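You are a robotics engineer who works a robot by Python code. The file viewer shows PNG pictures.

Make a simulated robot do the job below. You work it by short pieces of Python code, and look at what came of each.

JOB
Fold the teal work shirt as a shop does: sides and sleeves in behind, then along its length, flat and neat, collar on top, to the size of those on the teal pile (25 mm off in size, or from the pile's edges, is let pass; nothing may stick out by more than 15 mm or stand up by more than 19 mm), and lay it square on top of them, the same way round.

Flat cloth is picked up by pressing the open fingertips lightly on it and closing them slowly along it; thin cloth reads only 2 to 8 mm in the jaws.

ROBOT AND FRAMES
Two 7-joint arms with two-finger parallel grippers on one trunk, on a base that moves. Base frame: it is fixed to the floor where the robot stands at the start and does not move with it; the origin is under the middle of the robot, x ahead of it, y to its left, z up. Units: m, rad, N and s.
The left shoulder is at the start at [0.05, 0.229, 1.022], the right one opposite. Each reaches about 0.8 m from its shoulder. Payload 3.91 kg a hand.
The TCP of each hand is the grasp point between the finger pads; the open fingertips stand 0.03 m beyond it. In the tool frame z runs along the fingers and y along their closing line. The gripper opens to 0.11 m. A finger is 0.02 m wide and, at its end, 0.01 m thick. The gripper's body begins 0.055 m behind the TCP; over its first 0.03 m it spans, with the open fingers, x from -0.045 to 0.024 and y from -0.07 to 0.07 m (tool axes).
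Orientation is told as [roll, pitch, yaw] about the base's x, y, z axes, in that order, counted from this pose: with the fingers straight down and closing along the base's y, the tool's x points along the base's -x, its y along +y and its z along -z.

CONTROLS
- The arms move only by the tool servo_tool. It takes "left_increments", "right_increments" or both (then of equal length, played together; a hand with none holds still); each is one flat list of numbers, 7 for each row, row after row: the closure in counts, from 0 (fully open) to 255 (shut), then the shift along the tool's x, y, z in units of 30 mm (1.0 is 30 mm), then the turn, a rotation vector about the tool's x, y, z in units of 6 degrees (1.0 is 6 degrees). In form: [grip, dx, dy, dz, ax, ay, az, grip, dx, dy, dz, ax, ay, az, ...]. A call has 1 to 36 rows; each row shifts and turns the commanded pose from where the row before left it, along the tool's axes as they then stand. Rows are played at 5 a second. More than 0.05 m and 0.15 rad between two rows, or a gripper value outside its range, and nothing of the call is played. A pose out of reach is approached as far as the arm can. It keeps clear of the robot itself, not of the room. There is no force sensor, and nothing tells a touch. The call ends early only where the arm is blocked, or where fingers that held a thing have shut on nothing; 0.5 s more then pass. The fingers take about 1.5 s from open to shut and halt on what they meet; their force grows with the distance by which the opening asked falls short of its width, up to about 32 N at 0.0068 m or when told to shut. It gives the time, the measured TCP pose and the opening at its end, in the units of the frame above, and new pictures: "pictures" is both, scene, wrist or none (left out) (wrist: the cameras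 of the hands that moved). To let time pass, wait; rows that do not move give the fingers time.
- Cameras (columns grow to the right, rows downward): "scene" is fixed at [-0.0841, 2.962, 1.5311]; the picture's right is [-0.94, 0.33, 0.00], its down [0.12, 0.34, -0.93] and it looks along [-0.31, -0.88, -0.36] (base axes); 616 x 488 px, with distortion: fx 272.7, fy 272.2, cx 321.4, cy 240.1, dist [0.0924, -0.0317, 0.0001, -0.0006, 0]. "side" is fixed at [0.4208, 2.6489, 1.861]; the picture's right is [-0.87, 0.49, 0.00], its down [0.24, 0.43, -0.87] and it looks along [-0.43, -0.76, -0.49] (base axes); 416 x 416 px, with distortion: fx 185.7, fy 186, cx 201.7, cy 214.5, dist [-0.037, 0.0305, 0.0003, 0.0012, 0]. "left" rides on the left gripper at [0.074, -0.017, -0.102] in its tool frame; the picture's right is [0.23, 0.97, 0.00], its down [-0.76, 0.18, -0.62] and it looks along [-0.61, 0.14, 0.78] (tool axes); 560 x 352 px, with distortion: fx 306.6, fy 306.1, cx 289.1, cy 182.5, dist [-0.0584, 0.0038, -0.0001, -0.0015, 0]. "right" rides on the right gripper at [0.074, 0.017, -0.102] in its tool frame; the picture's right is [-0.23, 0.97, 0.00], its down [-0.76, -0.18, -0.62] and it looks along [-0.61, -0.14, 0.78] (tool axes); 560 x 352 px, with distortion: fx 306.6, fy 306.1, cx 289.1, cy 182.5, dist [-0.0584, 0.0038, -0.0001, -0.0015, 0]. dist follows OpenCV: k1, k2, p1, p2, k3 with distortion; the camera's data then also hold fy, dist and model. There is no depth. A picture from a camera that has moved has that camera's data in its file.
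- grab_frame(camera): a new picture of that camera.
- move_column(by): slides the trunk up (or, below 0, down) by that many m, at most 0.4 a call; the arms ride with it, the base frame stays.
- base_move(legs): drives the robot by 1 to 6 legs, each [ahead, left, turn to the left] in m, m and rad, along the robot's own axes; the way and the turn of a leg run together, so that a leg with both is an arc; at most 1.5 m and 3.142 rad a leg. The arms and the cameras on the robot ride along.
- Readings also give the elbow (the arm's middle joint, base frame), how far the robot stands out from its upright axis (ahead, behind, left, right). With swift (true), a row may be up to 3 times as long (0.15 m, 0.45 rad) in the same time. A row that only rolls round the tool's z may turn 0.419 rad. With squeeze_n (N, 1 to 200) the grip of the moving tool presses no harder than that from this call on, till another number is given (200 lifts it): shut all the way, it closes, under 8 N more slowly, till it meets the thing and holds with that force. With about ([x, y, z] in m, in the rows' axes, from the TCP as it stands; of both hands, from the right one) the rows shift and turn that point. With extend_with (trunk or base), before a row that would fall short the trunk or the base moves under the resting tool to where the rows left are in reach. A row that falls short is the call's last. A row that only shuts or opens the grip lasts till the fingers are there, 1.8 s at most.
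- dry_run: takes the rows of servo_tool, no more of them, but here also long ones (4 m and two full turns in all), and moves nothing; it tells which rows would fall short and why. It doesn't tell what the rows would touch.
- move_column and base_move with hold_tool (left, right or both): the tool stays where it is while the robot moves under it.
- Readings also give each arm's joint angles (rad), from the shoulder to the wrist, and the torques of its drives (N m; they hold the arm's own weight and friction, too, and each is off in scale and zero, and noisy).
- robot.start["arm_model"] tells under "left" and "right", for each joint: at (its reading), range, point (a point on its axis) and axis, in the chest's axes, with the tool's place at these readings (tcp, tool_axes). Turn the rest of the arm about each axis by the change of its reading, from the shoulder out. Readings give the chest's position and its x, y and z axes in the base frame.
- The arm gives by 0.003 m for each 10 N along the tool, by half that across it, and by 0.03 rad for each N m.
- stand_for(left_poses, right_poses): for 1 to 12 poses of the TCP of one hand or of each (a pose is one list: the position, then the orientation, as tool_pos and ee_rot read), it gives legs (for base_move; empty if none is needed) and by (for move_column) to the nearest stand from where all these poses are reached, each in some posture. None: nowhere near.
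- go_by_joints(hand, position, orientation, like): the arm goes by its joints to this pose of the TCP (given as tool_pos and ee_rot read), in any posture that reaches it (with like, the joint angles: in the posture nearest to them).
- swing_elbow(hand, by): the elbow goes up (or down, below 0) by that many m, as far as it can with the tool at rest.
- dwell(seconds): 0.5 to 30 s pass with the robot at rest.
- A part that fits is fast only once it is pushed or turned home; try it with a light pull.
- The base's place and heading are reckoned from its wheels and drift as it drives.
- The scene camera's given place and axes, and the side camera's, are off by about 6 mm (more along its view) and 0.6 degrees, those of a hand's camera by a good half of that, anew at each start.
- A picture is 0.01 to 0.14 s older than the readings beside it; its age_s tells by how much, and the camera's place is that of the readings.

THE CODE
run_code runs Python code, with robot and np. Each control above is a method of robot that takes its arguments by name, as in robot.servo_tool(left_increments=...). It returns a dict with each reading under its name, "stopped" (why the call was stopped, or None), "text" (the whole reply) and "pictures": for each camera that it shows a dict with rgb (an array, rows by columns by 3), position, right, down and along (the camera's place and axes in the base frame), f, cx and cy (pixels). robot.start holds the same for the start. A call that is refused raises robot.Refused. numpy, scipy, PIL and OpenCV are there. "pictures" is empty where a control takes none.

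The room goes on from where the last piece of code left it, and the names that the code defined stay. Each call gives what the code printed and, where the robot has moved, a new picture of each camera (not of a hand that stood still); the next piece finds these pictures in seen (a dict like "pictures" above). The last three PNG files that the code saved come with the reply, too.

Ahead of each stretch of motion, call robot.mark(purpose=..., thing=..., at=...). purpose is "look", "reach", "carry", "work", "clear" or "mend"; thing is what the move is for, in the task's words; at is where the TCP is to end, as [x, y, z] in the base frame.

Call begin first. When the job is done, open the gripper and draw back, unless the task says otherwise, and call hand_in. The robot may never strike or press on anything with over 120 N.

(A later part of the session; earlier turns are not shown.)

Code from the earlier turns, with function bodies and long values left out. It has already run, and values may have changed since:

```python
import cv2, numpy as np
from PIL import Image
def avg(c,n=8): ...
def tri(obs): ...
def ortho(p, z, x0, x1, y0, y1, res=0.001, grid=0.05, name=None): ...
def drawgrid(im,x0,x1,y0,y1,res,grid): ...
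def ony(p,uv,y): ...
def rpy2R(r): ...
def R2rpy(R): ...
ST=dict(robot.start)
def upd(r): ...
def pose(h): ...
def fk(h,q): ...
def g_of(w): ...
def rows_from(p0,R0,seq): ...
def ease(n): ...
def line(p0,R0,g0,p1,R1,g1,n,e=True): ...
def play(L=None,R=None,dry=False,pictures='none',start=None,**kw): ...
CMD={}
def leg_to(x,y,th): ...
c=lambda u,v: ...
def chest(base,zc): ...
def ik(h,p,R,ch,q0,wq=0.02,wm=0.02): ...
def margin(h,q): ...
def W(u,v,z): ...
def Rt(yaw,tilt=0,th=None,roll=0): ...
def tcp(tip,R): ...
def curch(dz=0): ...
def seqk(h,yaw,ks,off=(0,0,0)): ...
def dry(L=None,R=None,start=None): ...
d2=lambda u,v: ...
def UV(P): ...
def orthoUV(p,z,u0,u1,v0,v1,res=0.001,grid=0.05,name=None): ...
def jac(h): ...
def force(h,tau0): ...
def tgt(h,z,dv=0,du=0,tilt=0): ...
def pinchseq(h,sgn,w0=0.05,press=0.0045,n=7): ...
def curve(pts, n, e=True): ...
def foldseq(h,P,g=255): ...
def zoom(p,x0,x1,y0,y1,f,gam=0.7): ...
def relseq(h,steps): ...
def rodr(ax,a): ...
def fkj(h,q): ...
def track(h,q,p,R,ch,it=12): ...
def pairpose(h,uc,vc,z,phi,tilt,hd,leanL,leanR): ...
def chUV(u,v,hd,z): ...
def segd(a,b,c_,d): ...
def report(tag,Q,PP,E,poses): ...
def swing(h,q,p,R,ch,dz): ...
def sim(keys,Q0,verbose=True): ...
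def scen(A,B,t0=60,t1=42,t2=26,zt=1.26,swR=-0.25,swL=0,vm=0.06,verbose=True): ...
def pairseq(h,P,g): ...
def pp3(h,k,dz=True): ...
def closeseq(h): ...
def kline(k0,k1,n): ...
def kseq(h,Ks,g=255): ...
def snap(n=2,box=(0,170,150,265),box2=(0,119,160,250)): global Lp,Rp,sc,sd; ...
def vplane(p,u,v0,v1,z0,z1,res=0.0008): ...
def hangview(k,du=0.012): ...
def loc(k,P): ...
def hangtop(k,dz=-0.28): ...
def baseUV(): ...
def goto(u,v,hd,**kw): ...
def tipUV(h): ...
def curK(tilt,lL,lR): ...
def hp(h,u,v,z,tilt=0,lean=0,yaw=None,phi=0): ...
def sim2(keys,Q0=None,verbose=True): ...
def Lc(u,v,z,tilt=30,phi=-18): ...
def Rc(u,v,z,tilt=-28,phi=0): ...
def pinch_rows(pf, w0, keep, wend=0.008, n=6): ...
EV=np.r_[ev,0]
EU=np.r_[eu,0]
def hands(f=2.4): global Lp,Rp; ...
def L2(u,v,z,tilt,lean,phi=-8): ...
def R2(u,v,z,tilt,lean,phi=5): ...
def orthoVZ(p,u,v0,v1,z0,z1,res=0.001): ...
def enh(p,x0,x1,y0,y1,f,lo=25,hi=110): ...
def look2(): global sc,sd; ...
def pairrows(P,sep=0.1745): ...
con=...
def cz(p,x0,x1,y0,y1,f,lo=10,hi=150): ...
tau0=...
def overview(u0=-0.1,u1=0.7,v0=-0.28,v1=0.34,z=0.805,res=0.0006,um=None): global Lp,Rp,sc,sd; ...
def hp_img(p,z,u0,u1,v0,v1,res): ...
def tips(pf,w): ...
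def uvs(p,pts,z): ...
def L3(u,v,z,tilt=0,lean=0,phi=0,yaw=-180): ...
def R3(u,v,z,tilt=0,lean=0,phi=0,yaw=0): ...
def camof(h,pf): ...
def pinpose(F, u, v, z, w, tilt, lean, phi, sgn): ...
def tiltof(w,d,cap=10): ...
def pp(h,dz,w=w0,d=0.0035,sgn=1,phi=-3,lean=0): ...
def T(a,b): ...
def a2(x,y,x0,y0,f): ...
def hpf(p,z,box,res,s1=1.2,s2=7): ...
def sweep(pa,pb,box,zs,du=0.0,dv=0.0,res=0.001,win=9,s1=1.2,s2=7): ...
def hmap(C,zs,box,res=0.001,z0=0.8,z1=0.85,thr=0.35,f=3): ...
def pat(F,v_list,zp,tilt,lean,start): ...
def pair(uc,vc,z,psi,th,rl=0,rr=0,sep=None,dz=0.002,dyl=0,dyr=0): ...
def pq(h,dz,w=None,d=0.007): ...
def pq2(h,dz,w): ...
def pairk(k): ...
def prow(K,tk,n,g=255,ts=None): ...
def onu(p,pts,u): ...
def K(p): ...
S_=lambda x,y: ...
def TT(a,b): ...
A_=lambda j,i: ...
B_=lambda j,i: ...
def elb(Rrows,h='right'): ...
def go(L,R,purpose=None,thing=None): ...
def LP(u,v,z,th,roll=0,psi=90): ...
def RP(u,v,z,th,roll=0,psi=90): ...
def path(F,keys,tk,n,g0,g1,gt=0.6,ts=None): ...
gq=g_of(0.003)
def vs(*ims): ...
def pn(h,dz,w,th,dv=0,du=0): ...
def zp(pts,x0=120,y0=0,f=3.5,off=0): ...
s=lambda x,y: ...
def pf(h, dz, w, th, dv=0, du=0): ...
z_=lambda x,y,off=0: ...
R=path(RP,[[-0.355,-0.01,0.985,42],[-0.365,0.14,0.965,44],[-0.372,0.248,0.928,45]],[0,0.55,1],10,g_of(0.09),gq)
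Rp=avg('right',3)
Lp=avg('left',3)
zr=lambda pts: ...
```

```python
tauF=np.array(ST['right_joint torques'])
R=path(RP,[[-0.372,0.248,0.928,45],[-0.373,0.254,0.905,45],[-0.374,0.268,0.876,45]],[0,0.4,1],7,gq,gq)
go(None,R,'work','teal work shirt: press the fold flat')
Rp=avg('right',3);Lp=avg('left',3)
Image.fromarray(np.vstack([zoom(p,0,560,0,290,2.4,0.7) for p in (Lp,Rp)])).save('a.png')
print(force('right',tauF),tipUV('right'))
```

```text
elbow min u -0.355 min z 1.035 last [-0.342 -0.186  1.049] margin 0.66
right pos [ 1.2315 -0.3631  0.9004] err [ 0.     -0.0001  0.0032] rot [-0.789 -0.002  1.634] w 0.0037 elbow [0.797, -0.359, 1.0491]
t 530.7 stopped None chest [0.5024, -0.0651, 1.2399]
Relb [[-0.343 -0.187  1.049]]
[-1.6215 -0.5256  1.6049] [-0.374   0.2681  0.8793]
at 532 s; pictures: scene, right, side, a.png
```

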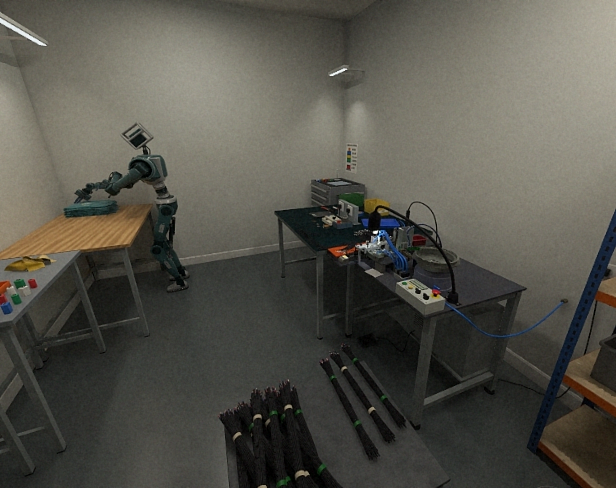

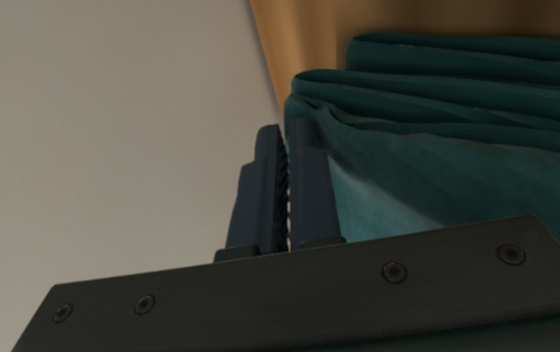

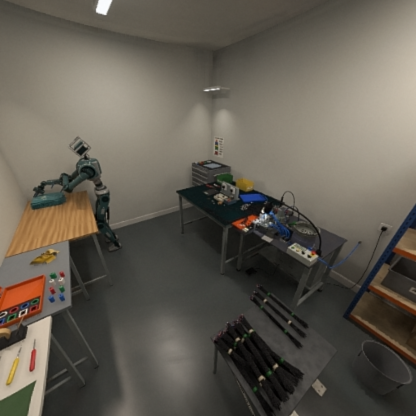

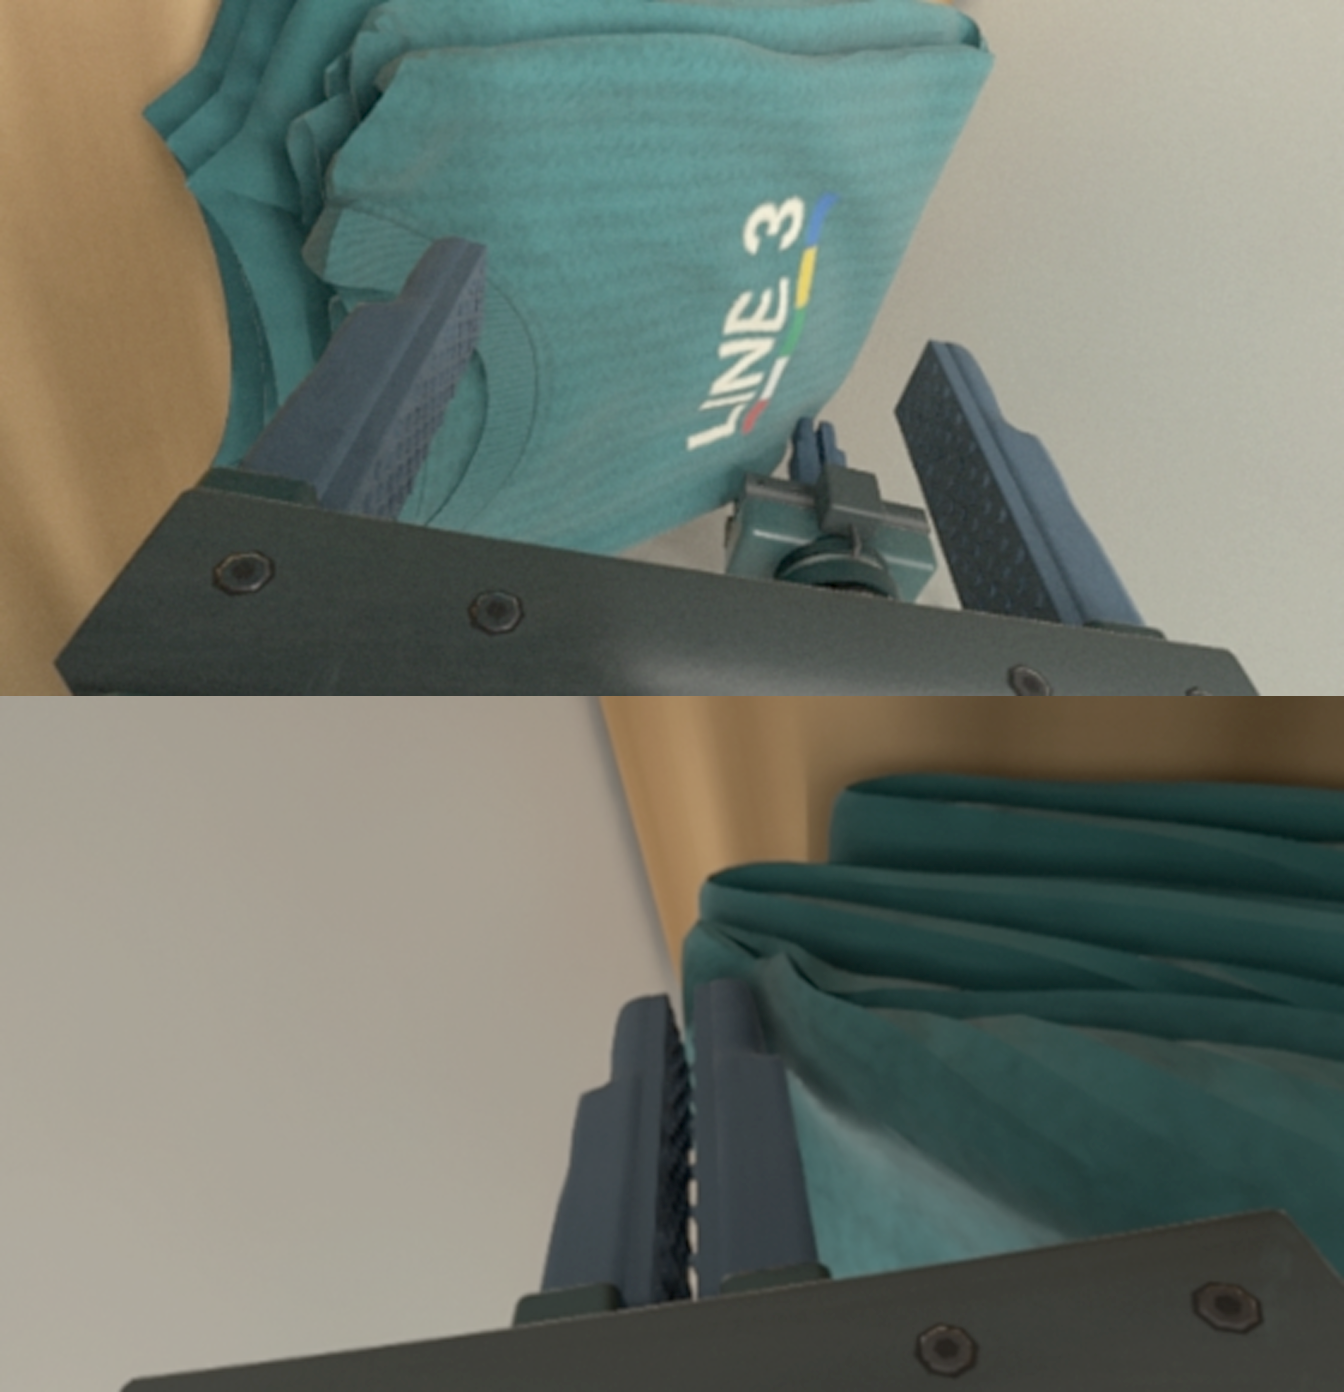

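```python
R=[(*RP(-0.374,0.268,z,45),gq) for z in (0.873,0.870,0.868,0.868)]
go(None,R)
Rp=avg('right',3)
Image.fromarray(con(zoom(Rp,200,560,0,200,3.5,1.0).astype(np.float32),10,130)).save('a.png')
print(force('right',tauF),tipUV('right'))
```

```text
elbow min u -0.342 min z 1.049 last [-0.341 -0.185  1.05 ] margin 0.65
right pos [ 1.2317 -0.3635  0.8974] err [ 0.0002 -0.0005  0.0082] rot [-0.796 -0.001  1.634] w 0.0031 elbow [0.7981, -0.359, 1.0491]
t 533.0 stopped None chest [0.5014, -0.0649, 1.2402]
Relb [[-0.343 -0.186  1.049]]
[-7.4855  0.0386 10.3329] [-0.3745  0.2684  0.8764]
at 533 s; pictures: scene, right, side, a.png
```

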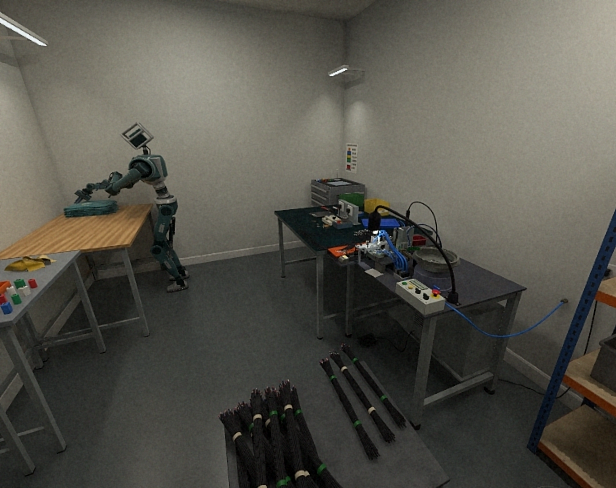

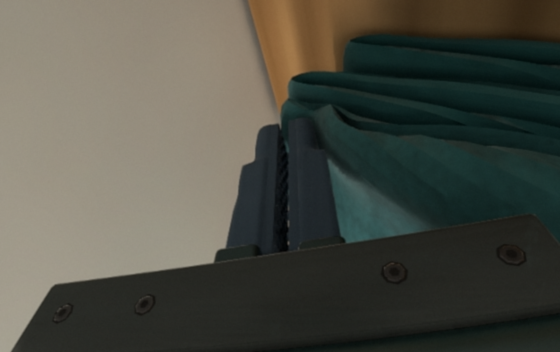

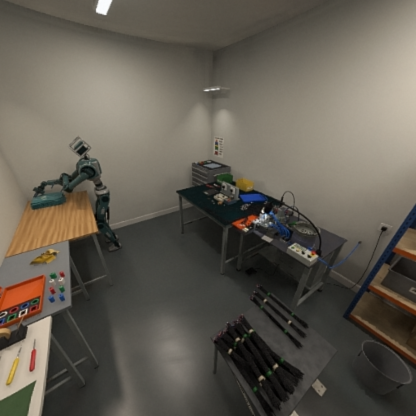

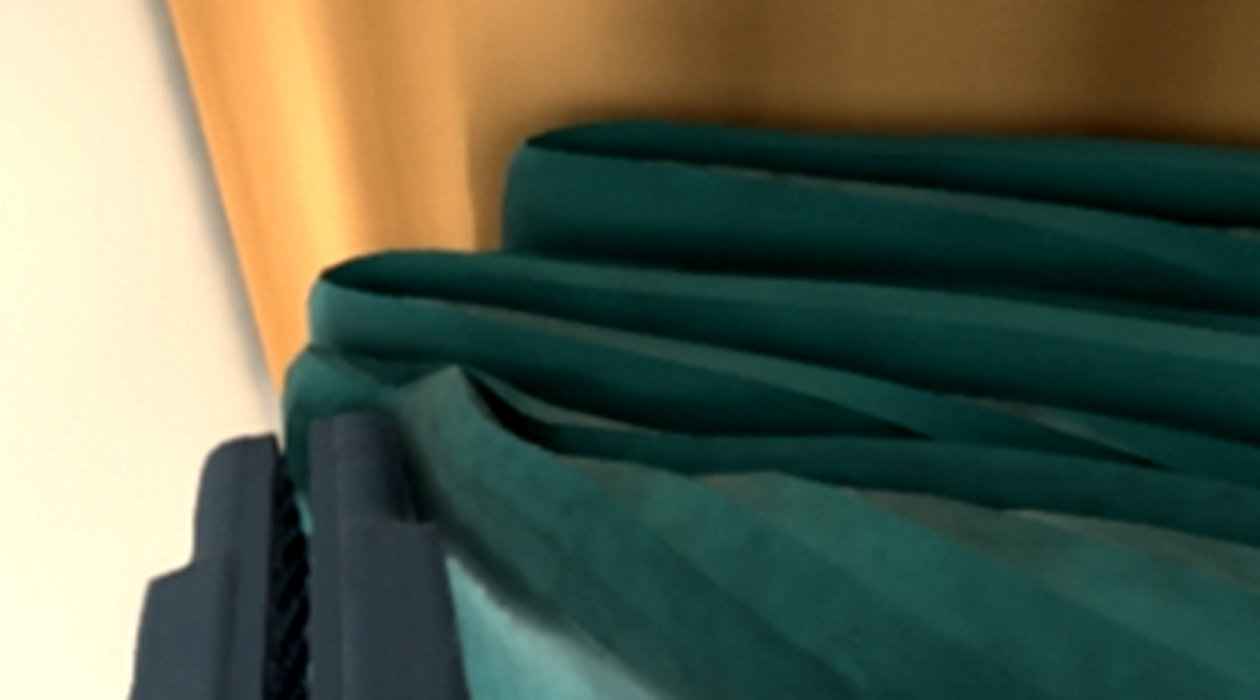

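```python
R=path(RP,[[-0.374,0.268,0.868,45],[-0.373,0.267,0.898,45],[-0.355,0.268,0.92,45],[-0.335,0.27,0.915,45]],[0,0.4,0.75,1],6,gq,gq)
go(None,R)
Rp=avg('right',3);Lp=avg('left',3)
Image.fromarray(np.vstack([zoom(p,0,560,0,290,2.4,0.7) for p in (Lp,Rp)])).save('a.png')
```

```text
elbow min u -0.346 min z 1.047 last [-0.331 -0.185  1.047] margin 0.62
right pos [ 1.2317 -0.3236  0.9385] err [0.0006 0.0003 0.0023] rot [-0.787  0.     1.634] w 0.0038 elbow [0.7979, -0.3451, 1.0449]
t 534.5 stopped None chest [0.503, -0.0651, 1.2398]
Relb [[-0.329 -0.185  1.045]]
at 535 s; pictures: scene, right, side, a.png
```

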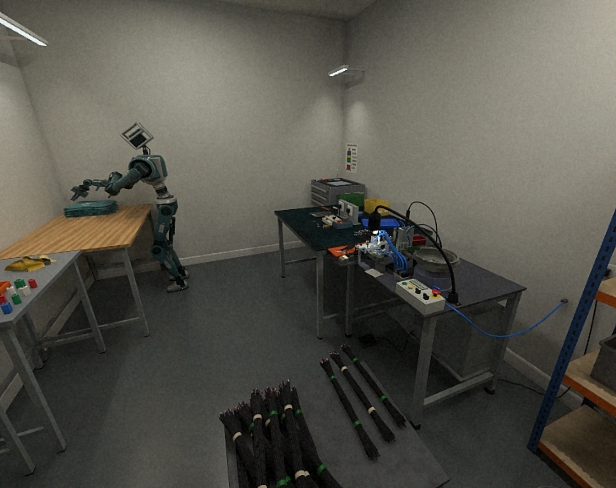

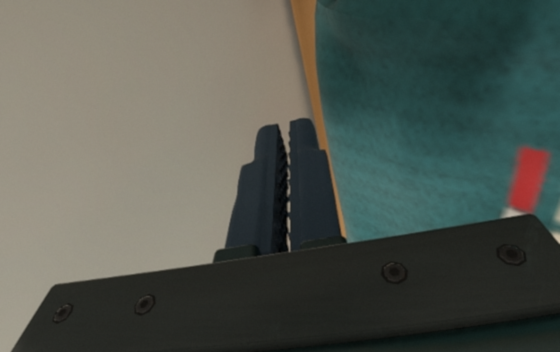

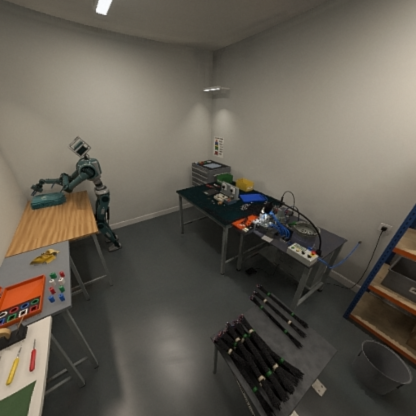

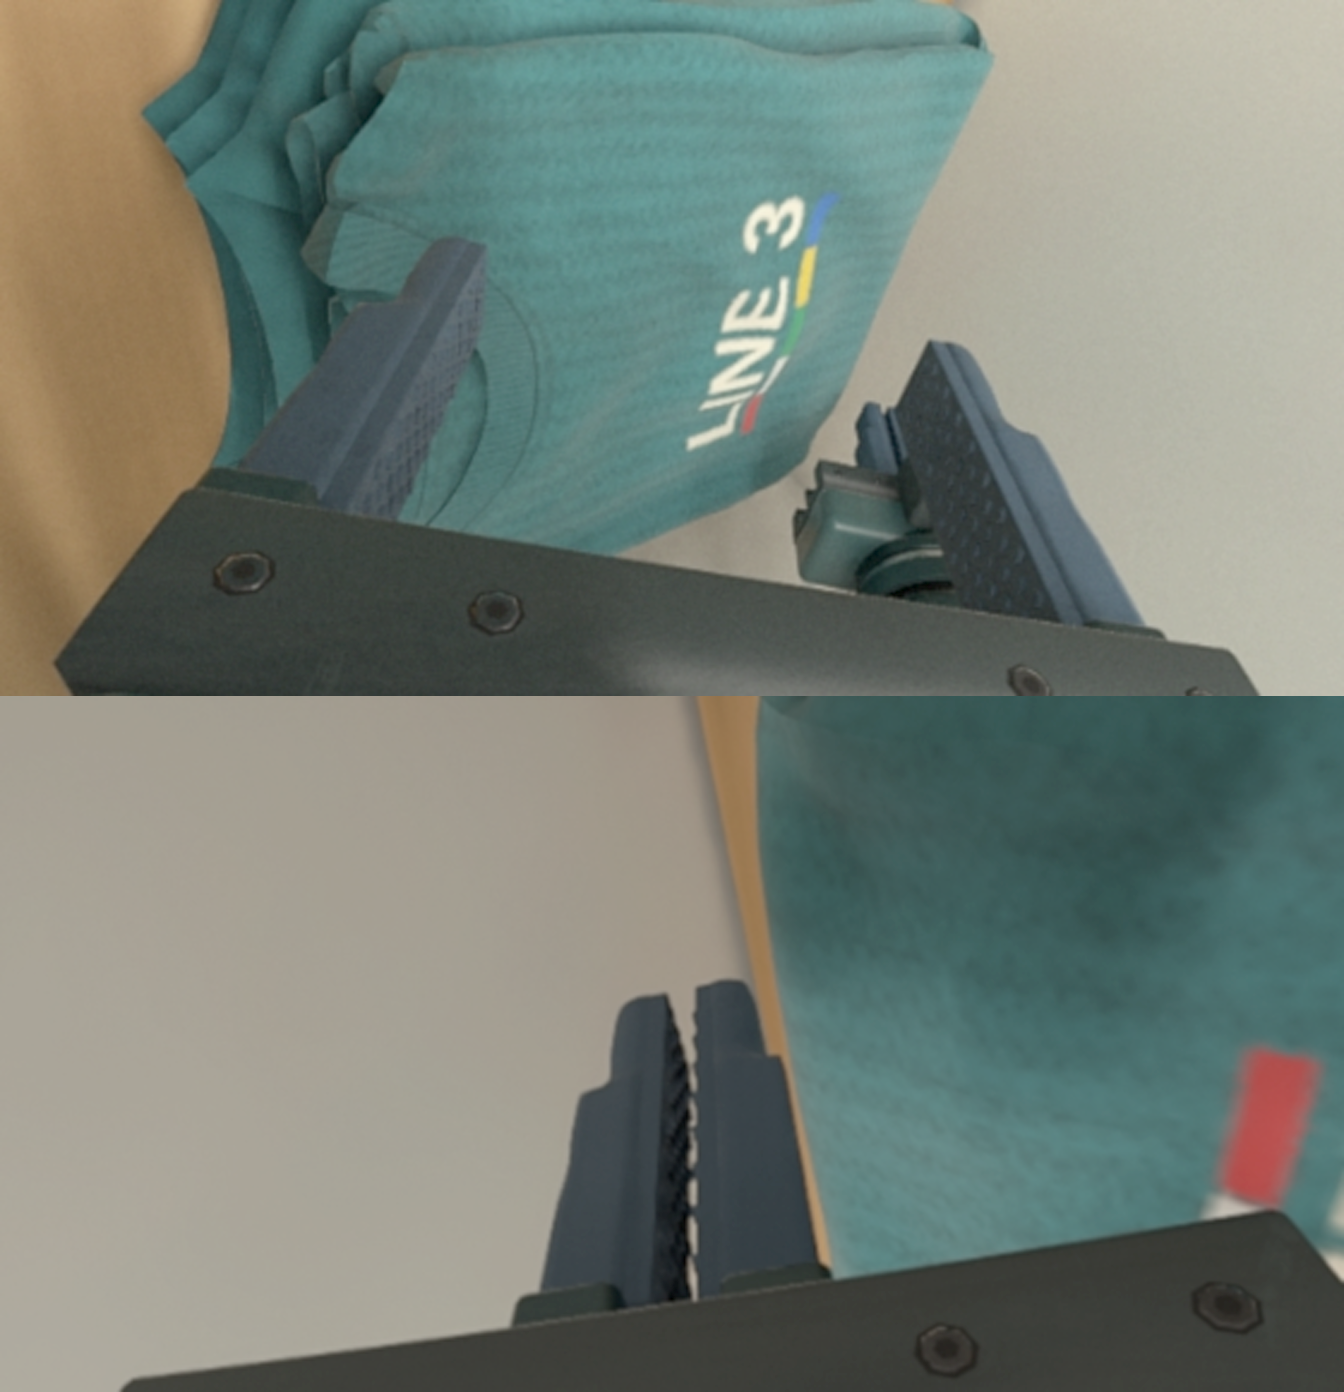

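```python
for z in (0.872,0.882): print(z,uvs(Rp,zr([(757,720),(760,850),(785,1030),(835,1260)]),z))
zl=lambda pts:[z_(x,y) for x,y in pts]
for z in (0.875,0.885): print(z,uvs(Lp,zl([(992,58),(940,165),(880,290),(835,405),(805,460)]),z))
```

```text
0.872 [[-0.381, 0.282], [-0.352, 0.288], [-0.302, 0.291], [-0.207, 0.287]]
0.882 [[-0.383, 0.273], [-0.357, 0.279], [-0.31, 0.281], [-0.223, 0.277]]
0.875 [[-0.133, 0.296], [-0.191, 0.289], [-0.271, 0.282], [-0.363, 0.288], [-0.411, 0.279]]
0.885 [[-0.131, 0.276], [-0.186, 0.269], [-0.261, 0.262], [-0.349, 0.268], [-0.395, 0.259]]
at 535 s; pictures: none, as the robot has not moved
```

```python
for z in (0.872,0.882): print(z,uvs(Lp,zl([(405,55),(550,38),(700,35),(800,55),(900,50),(985,48)]),z))
def pats(F,start,pts,g,up=0.042,first=3,last=None):
    # start: current key [u,v,z,pitch,roll,psi]; pts: keys at the bottom of each press
    rows=[]; cur=np.array(start,float); dz=np.zeros(6); dz[2]=1
    for i,p in enumerate(pts):
        p=np.array(p,float); top=p+dz*up
        if i==0:
            for t in ease(first) if first else []: rows.append(cur+(top-cur)*t)
        else:
            rows+= [cur+dz*up*0.55, cur+(p-cur)*0.25+dz*up*1.02, cur+(p-cur)*0.85+dz*up*1.02]
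        rows+=[p+dz*up*0.55,p+dz*up*0.2,p,p]
        cur=p
    if last is not None:
        rows+=[cur+dz*up*0.55]; a=cur+dz*up
        for t in np.linspace(0,1,last[1]+1)[1:]: rows.append(a+(np.array(last[0])-a)*t)
    return [(*F(*k),g) for k in rows]
def padrows(L,R):
    n=max(len(L),len(R)); return L+[L[-1]]*(n-len(L)),R+[R[-1]]*(n-len(R))
L=pats(LP,[-0.165,-0.01,0.985,42,0,90],[[-0.143,v,0.868,36,-12,90] for v in (0.145,0.105,0.065)],gq,first=8,last=([-0.14,0.03,0.915,34,-12,90],2))
for i in range(8): L[i]=(L[i][0],L[i][1],g_of(0.09)+(gq-g_of(0.09))*min(1,(i+1)/7))
R=pats(RP,[-0.335,0.27,0.915,45,0,90],[[u,0.275,0.870,45,0,90] for u in (-0.335,-0.298,-0.261)],gq,first=1,last=([-0.25,0.275,0.92,45,0,90],2))
L,R=padrows(L,R); print(len(L)); print(dry(L,R,start=CMD)); print(elb(R))
```

```text
0.872 [[-0.148, -0.018], [-0.141, 0.026], [-0.137, 0.087], [-0.141, 0.143], [-0.135, 0.212], [-0.129, 0.29]]
0.882 [[-0.145, -0.023], [-0.139, 0.019], [-0.135, 0.077], [-0.139, 0.13], [-0.133, 0.196], [-0.127, 0.27]]
29
every row is in reach
('elbow min u -0.327 min z 1.041 last [-0.286 -0.177  1.044] margin 0.48', np.float64(-0.3266764144888405))
at 535 s; pictures: scene, side
```

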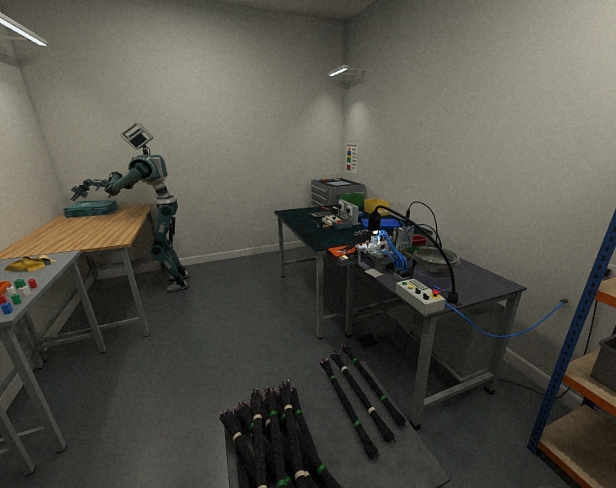

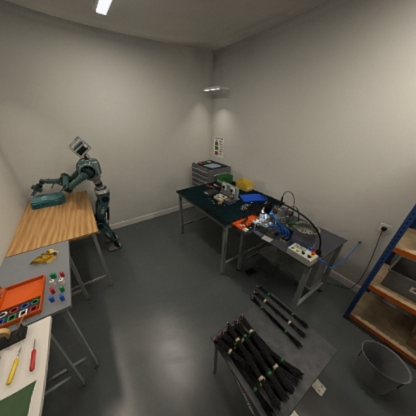

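```python
L=pats(LP,[-0.165,-0.01,0.985,42,0,90],[[-0.152,v,0.868,36,-12,90] for v in (0.15,0.11,0.07)],gq,first=7,last=([-0.15,0.035,0.915,34,-12,90],2))
for i in range(7): L[i]=(L[i][0],L[i][1],g_of(0.09)+(gq-g_of(0.09))*min(1,(i+1)/6))
R=pats(RP,[-0.335,0.27,0.915,45,0,90],[[u,0.275,0.870,45,0,90] for u in (-0.335,-0.298,-0.261)],gq,first=1,last=([-0.255,0.275,0.92,45,0,90],2))
L,R=padrows(L,R)
go(L,R,'work','teal work shirt: pat the folds flat')
Rp=avg('right',3);Lp=avg('left',3);sc=avg('scene',4)
Image.fromarray(np.vstack([zoom(p,0,560,0,290,2.4,0.7) for p in (Lp,Rp)])).save('a.png')
Image.fromarray(cz(sc,45,125,175,222,15,10,130)).save('b.png')
```

```text
elbow min u -0.327 min z 1.041 last [-0.289 -0.178  1.044] margin 0.48
left pos [ 0.9897 -0.1477  0.9399] err [ 0.0002 -0.0004  0.0006] rot [ 0.613 -0.174 -1.625] w 0.0026 elbow [0.7829, 0.1641, 1.041]
right pos [ 1.232  -0.2443  0.9436] err [ 0.0009 -0.0005  0.0024] rot [-0.787 -0.002  1.634] w 0.0038 elbow [0.8028, -0.3039, 1.0451]
t 540.7 stopped None chest [0.503, -0.0653, 1.2397]
Relb [[-0.288 -0.177  1.045]]
at 541 s; pictures: scene, right, left, side, a.png, b.png
```

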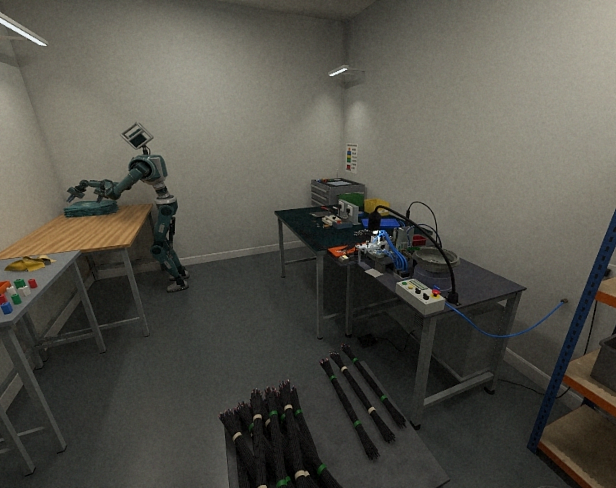

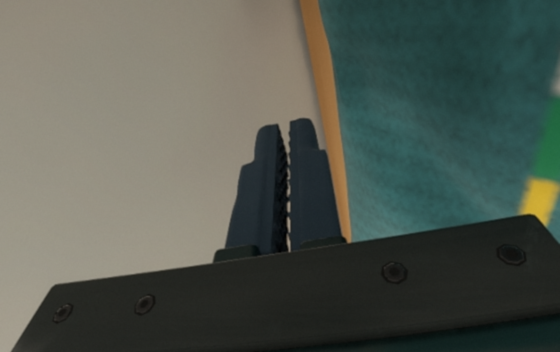

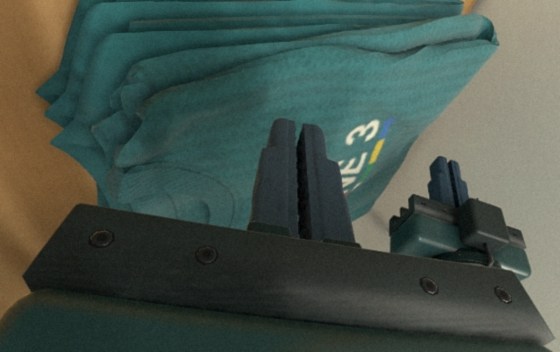

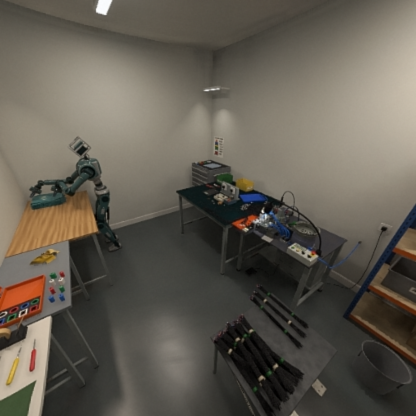

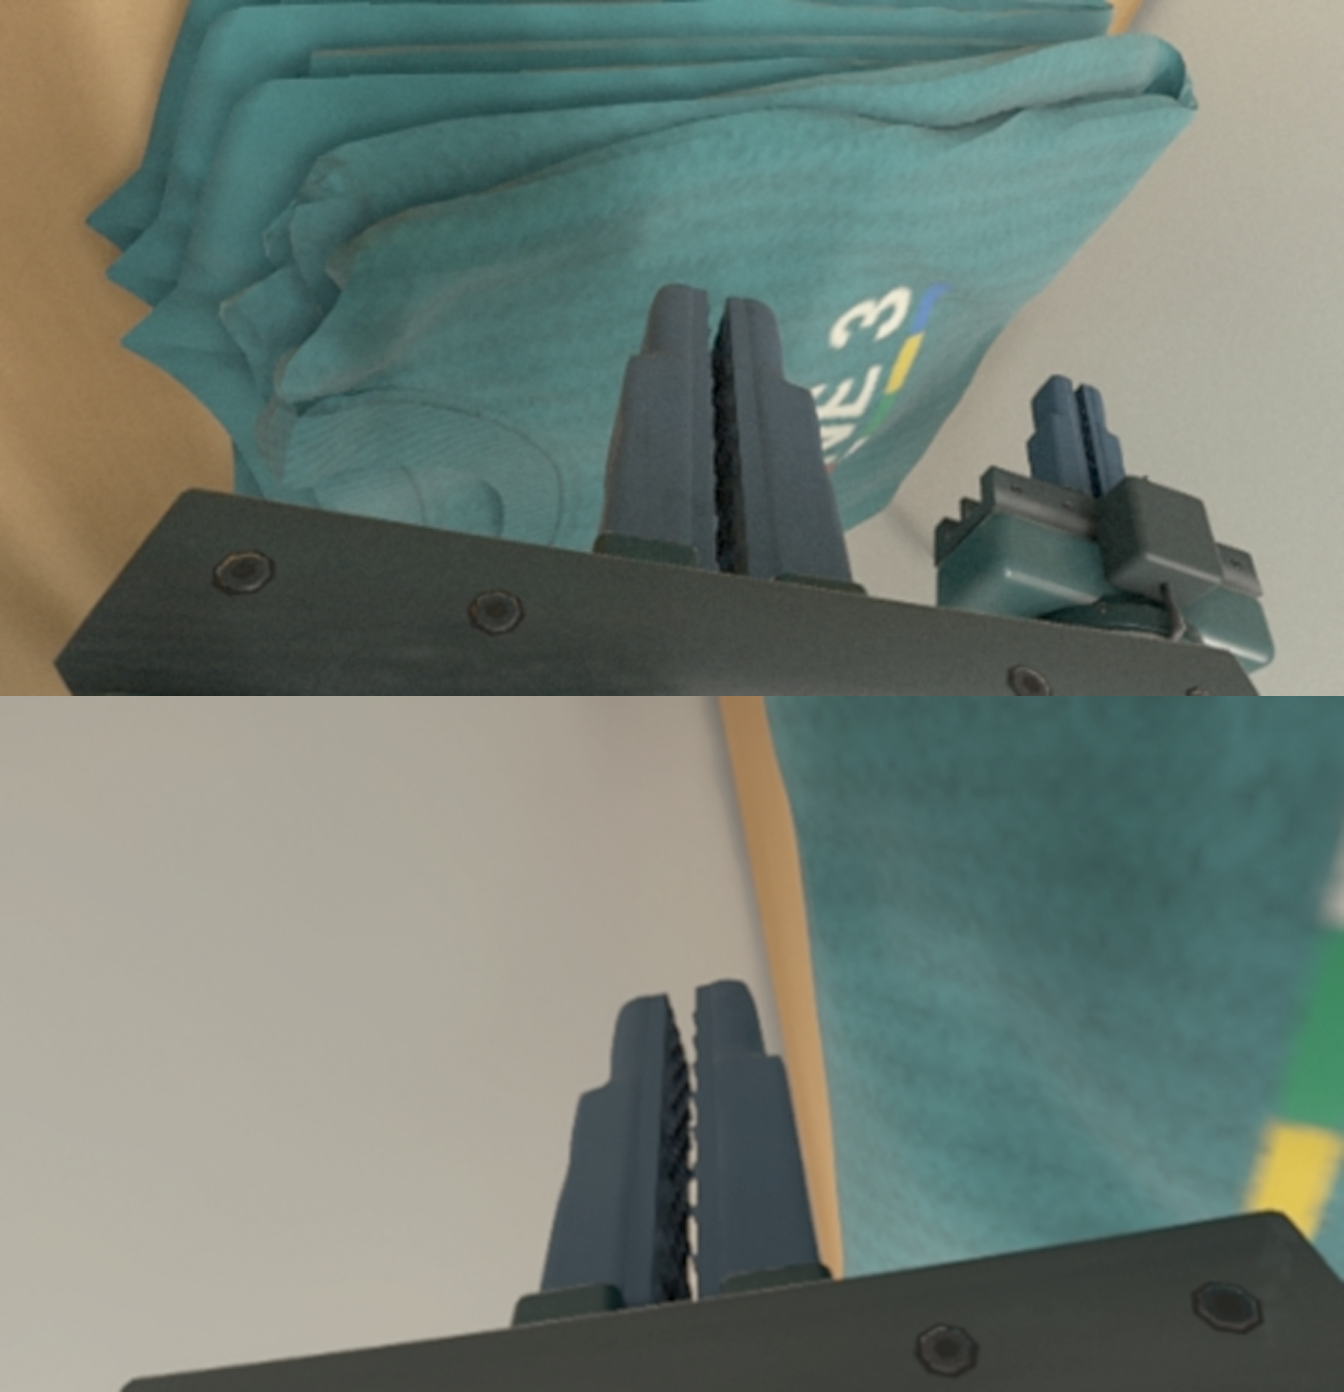

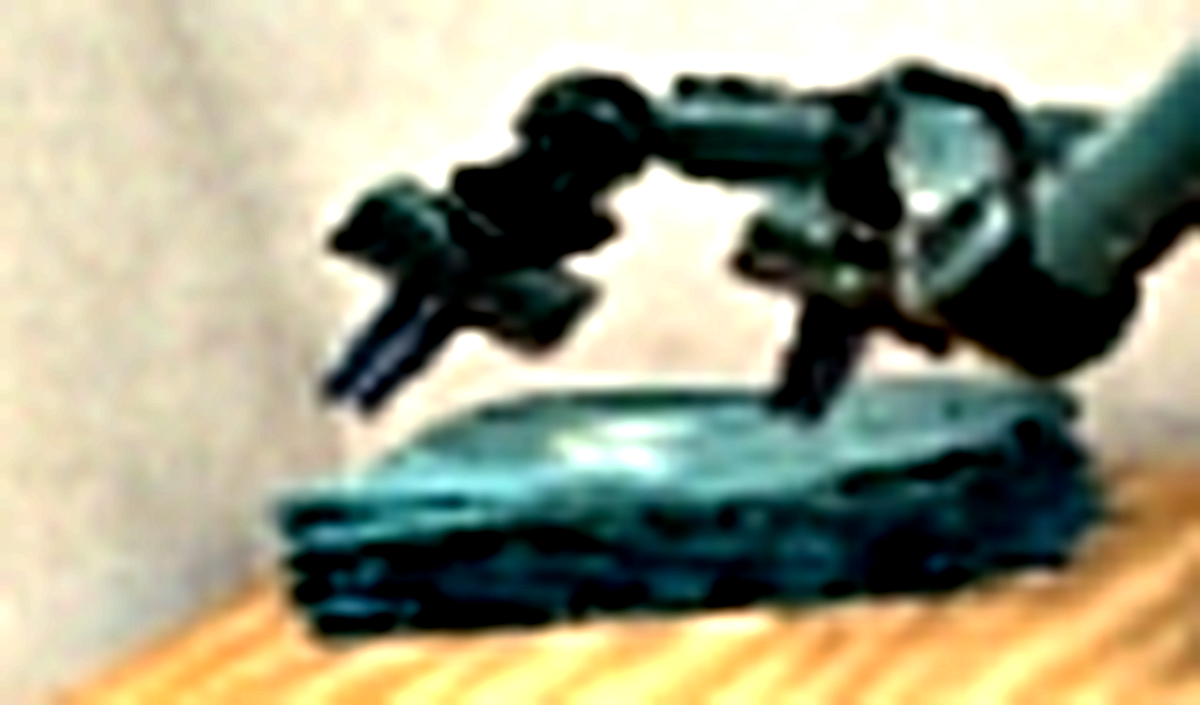

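```python
print(UV(np.array(Lp['position'])))
for z in (0.872,0.882,0.892): print(z,uvs(Lp,zl([(345,245),(500,185),(650,125),(800,110),(930,128),(1180,100),(280,390),(262,440),(560,480)]),z))
for z in (0.86,0.87): print('hem',z,uvs(Lp,zl([(320,160),(450,120),(700,100),(1130,35),(222,305),(268,232)]),z))
print('pile',uvs(Lp,zl([(265,85),(122,343),(700,62)]),0.848))
print(onu(sc,[s(850,475),s(950,450),s(1000,435),s(700,490),s(400,500)],-0.14))
```

```text
[[-0.0512 -0.0439  0.9997]]
0.872 [[-0.152, -0.021], [-0.143, 0.011], [-0.132, 0.045], [-0.132, 0.088], [-0.141, 0.143], [-0.138, 0.296], [-0.188, -0.04], [-0.203, -0.047], [-0.265, 0.036]]
0.882 [[-0.144, -0.023], [-0.136, 0.006], [-0.126, 0.038], [-0.125, 0.078], [-0.134, 0.129], [-0.131, 0.269], [-0.177, -0.04], [-0.191, -0.047], [-0.248, 0.03]]
0.892 [[-0.136, -0.025], [-0.129, 0.002], [-0.12, 0.031], [-0.119, 0.068], [-0.127, 0.114], [-0.125, 0.243], [-0.167, -0.041], [-0.179, -0.046], [-0.231, 0.024]]
hem 0.86 [[-0.14, -0.022], [-0.134, 0.004], [-0.134, 0.066], [-0.118, 0.249], [-0.171, -0.046], [-0.155, -0.034]]
hem 0.87 [[-0.134, -0.023], [-0.128, 0.001], [-0.128, 0.059], [-0.113, 0.228], [-0.163, -0.046], [-0.148, -0.034]]
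pile [[-0.131, -0.027], [-0.187, -0.068], [-0.131, 0.073]]
[[-0.14   0.007  0.864]
 [-0.14  -0.045  0.875]
 [-0.14  -0.071  0.882]
 [-0.14   0.079  0.861]
 [-0.14   0.216  0.867]]
at 541 s; pictures: none, as the robot has not moved
```

```python
L=pats(LP,[-0.15,0.035,0.915,34,-12,90],[[-0.152,0.032,0.867,30,-8,90],[-0.156,-0.004,0.866,24,-6,90],[-0.188,-0.022,0.867,20,-4,90]],gq,first=1,up=0.046,last=([-0.16,-0.02,0.93,24,-10,90],2))
L+=path(LP,[[-0.16,-0.02,0.93,24,-10,90],[-0.07,0.02,0.945,30,-18,90],[-0.03,0.05,0.935,34,-22,90]],[0,0.6,1],8,gq,g_of(0.07))
print(len(L))
go(L,None,'work','teal work shirt: pat the left shoulder flat')
Rp=avg('right',3);Lp=avg('left',3);sc=avg('scene',4)
Image.fromarray(zoom(Lp,0,560,0,290,2.4,0.8)).save('a.png')
Image.fromarray(cz(sc,45,125,175,222,15,10,130)).save('b.png')
```

```text
30
left pos [ 0.9975 -0.0215  0.9582] err [-0.      0.0001  0.0001] rot [ 0.628 -0.323 -1.728] w 0.0697 elbow [0.741, 0.293, 1.0349]
t 547.1 stopped None chest [0.5029, -0.0655, 1.2387]
Relb [[-0.288 -0.177  1.044]]
at 547 s; pictures: scene, left, side, a.png, b.png
```

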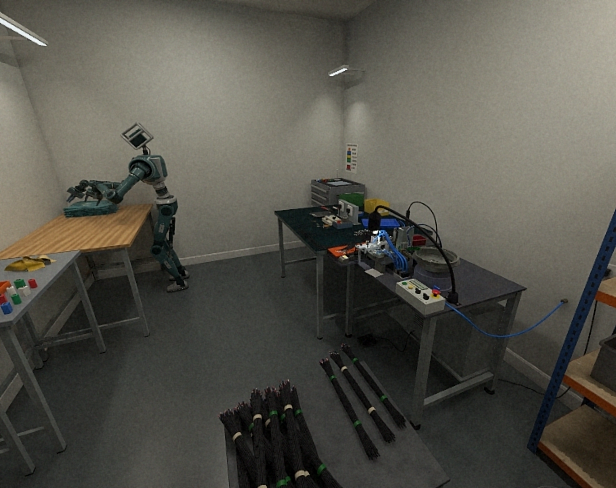

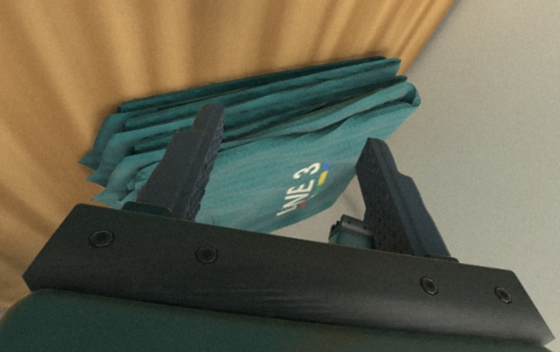

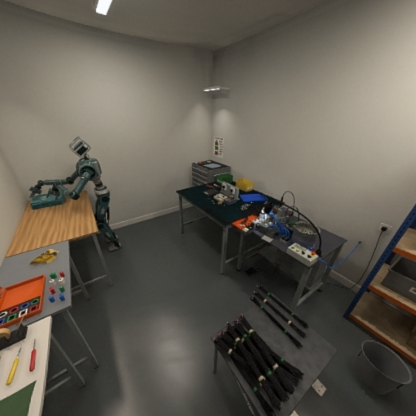

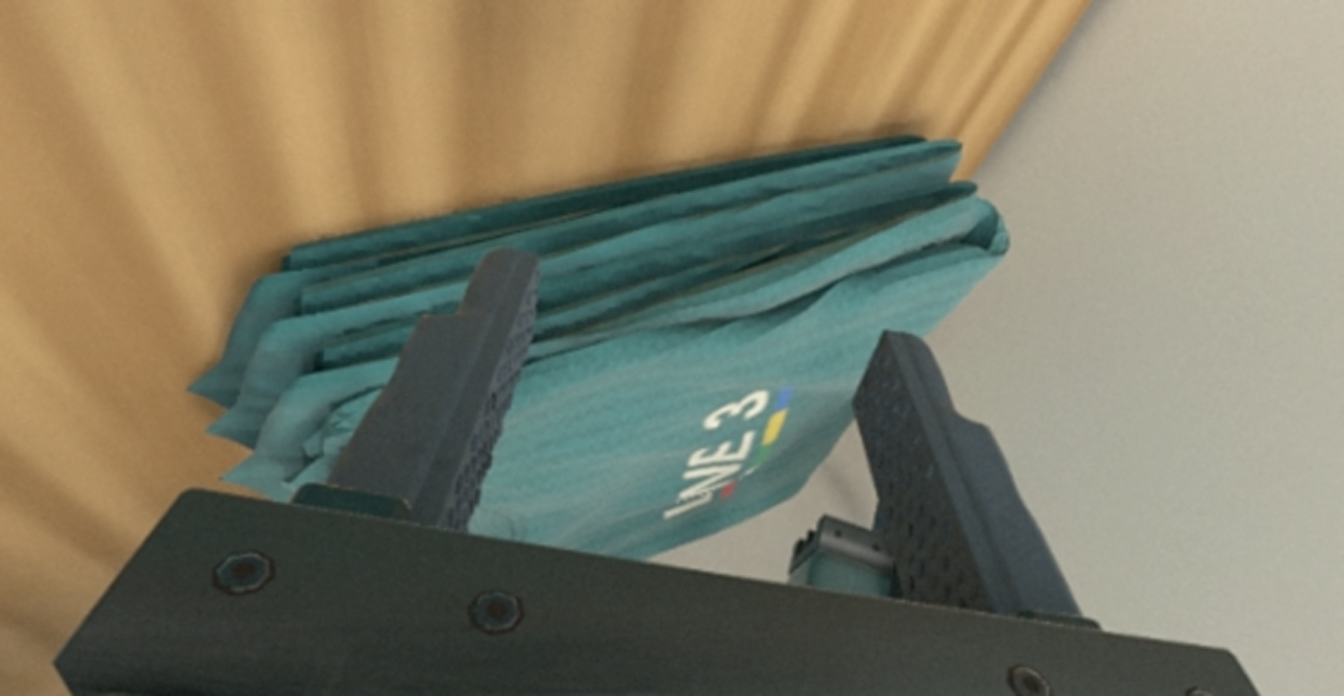

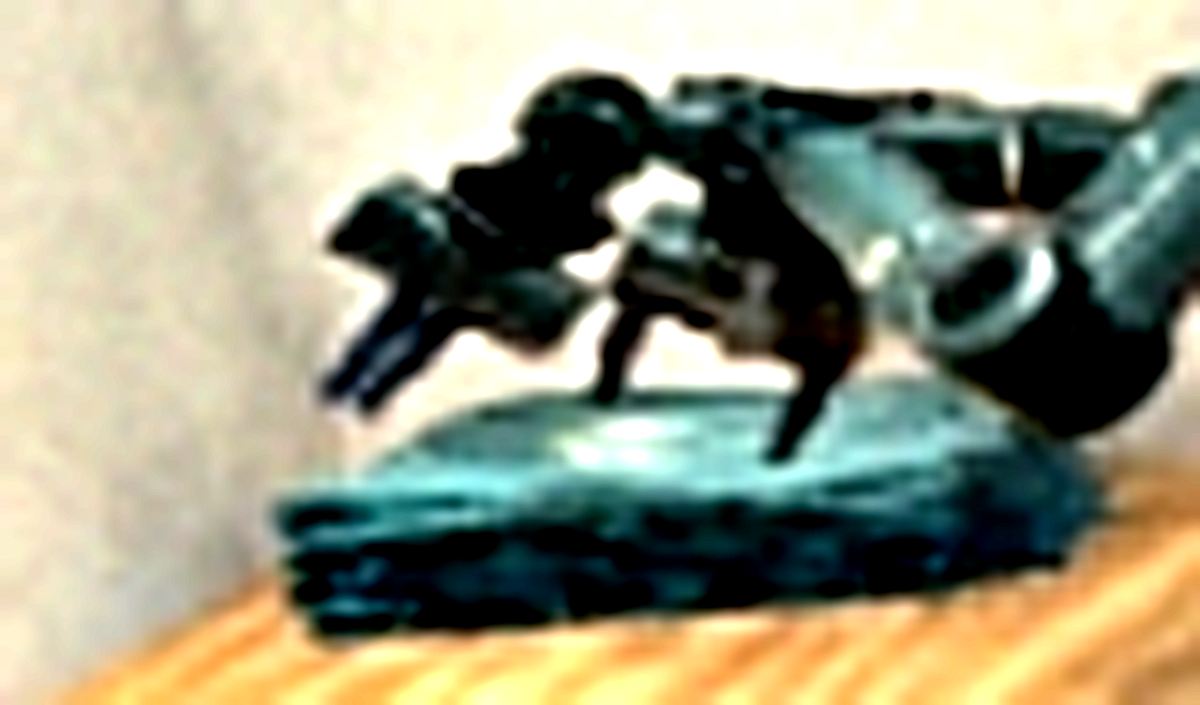

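```python
R=pats(RP,[-0.255,0.275,0.92,45,0,90],[[-0.222,0.275,0.869,45,0,90],[-0.184,0.277,0.869,46,0,90],[-0.147,0.279,0.869,46,0,90],[-0.148,0.24,0.868,45,0,90]],gq,first=2,up=0.046,last=([-0.15,0.2,0.92,43,0,90],2))
print(len(R))
go(None,R,'work','teal work shirt: pat the fold flat')
Rp=avg('right',3);Lp=avg('left',3);sc=avg('scene',4)
Image.fromarray(np.vstack([zoom(p,0,560,0,290,2.4,0.8) for p in (Lp,Rp)])).save('a.png')
Image.fromarray(cz(sc,45,125,175,222,15,10,130)).save('b.png')
```

```text
30
elbow min u -0.280 min z 0.997 last [-0.245 -0.223  0.997] margin 0.28
right pos [ 1.1508 -0.1437  0.9441] err [ 0.0003 -0.0001  0.0022] rot [-0.756  0.002  1.634] w 0.0038 elbow [0.7549, -0.264, 0.9979]
t 553.5 stopped None chest [0.503, -0.0653, 1.2395]
Relb [[-0.246 -0.223  0.998]]
at 554 s; pictures: scene, right, side, a.png, b.png
```

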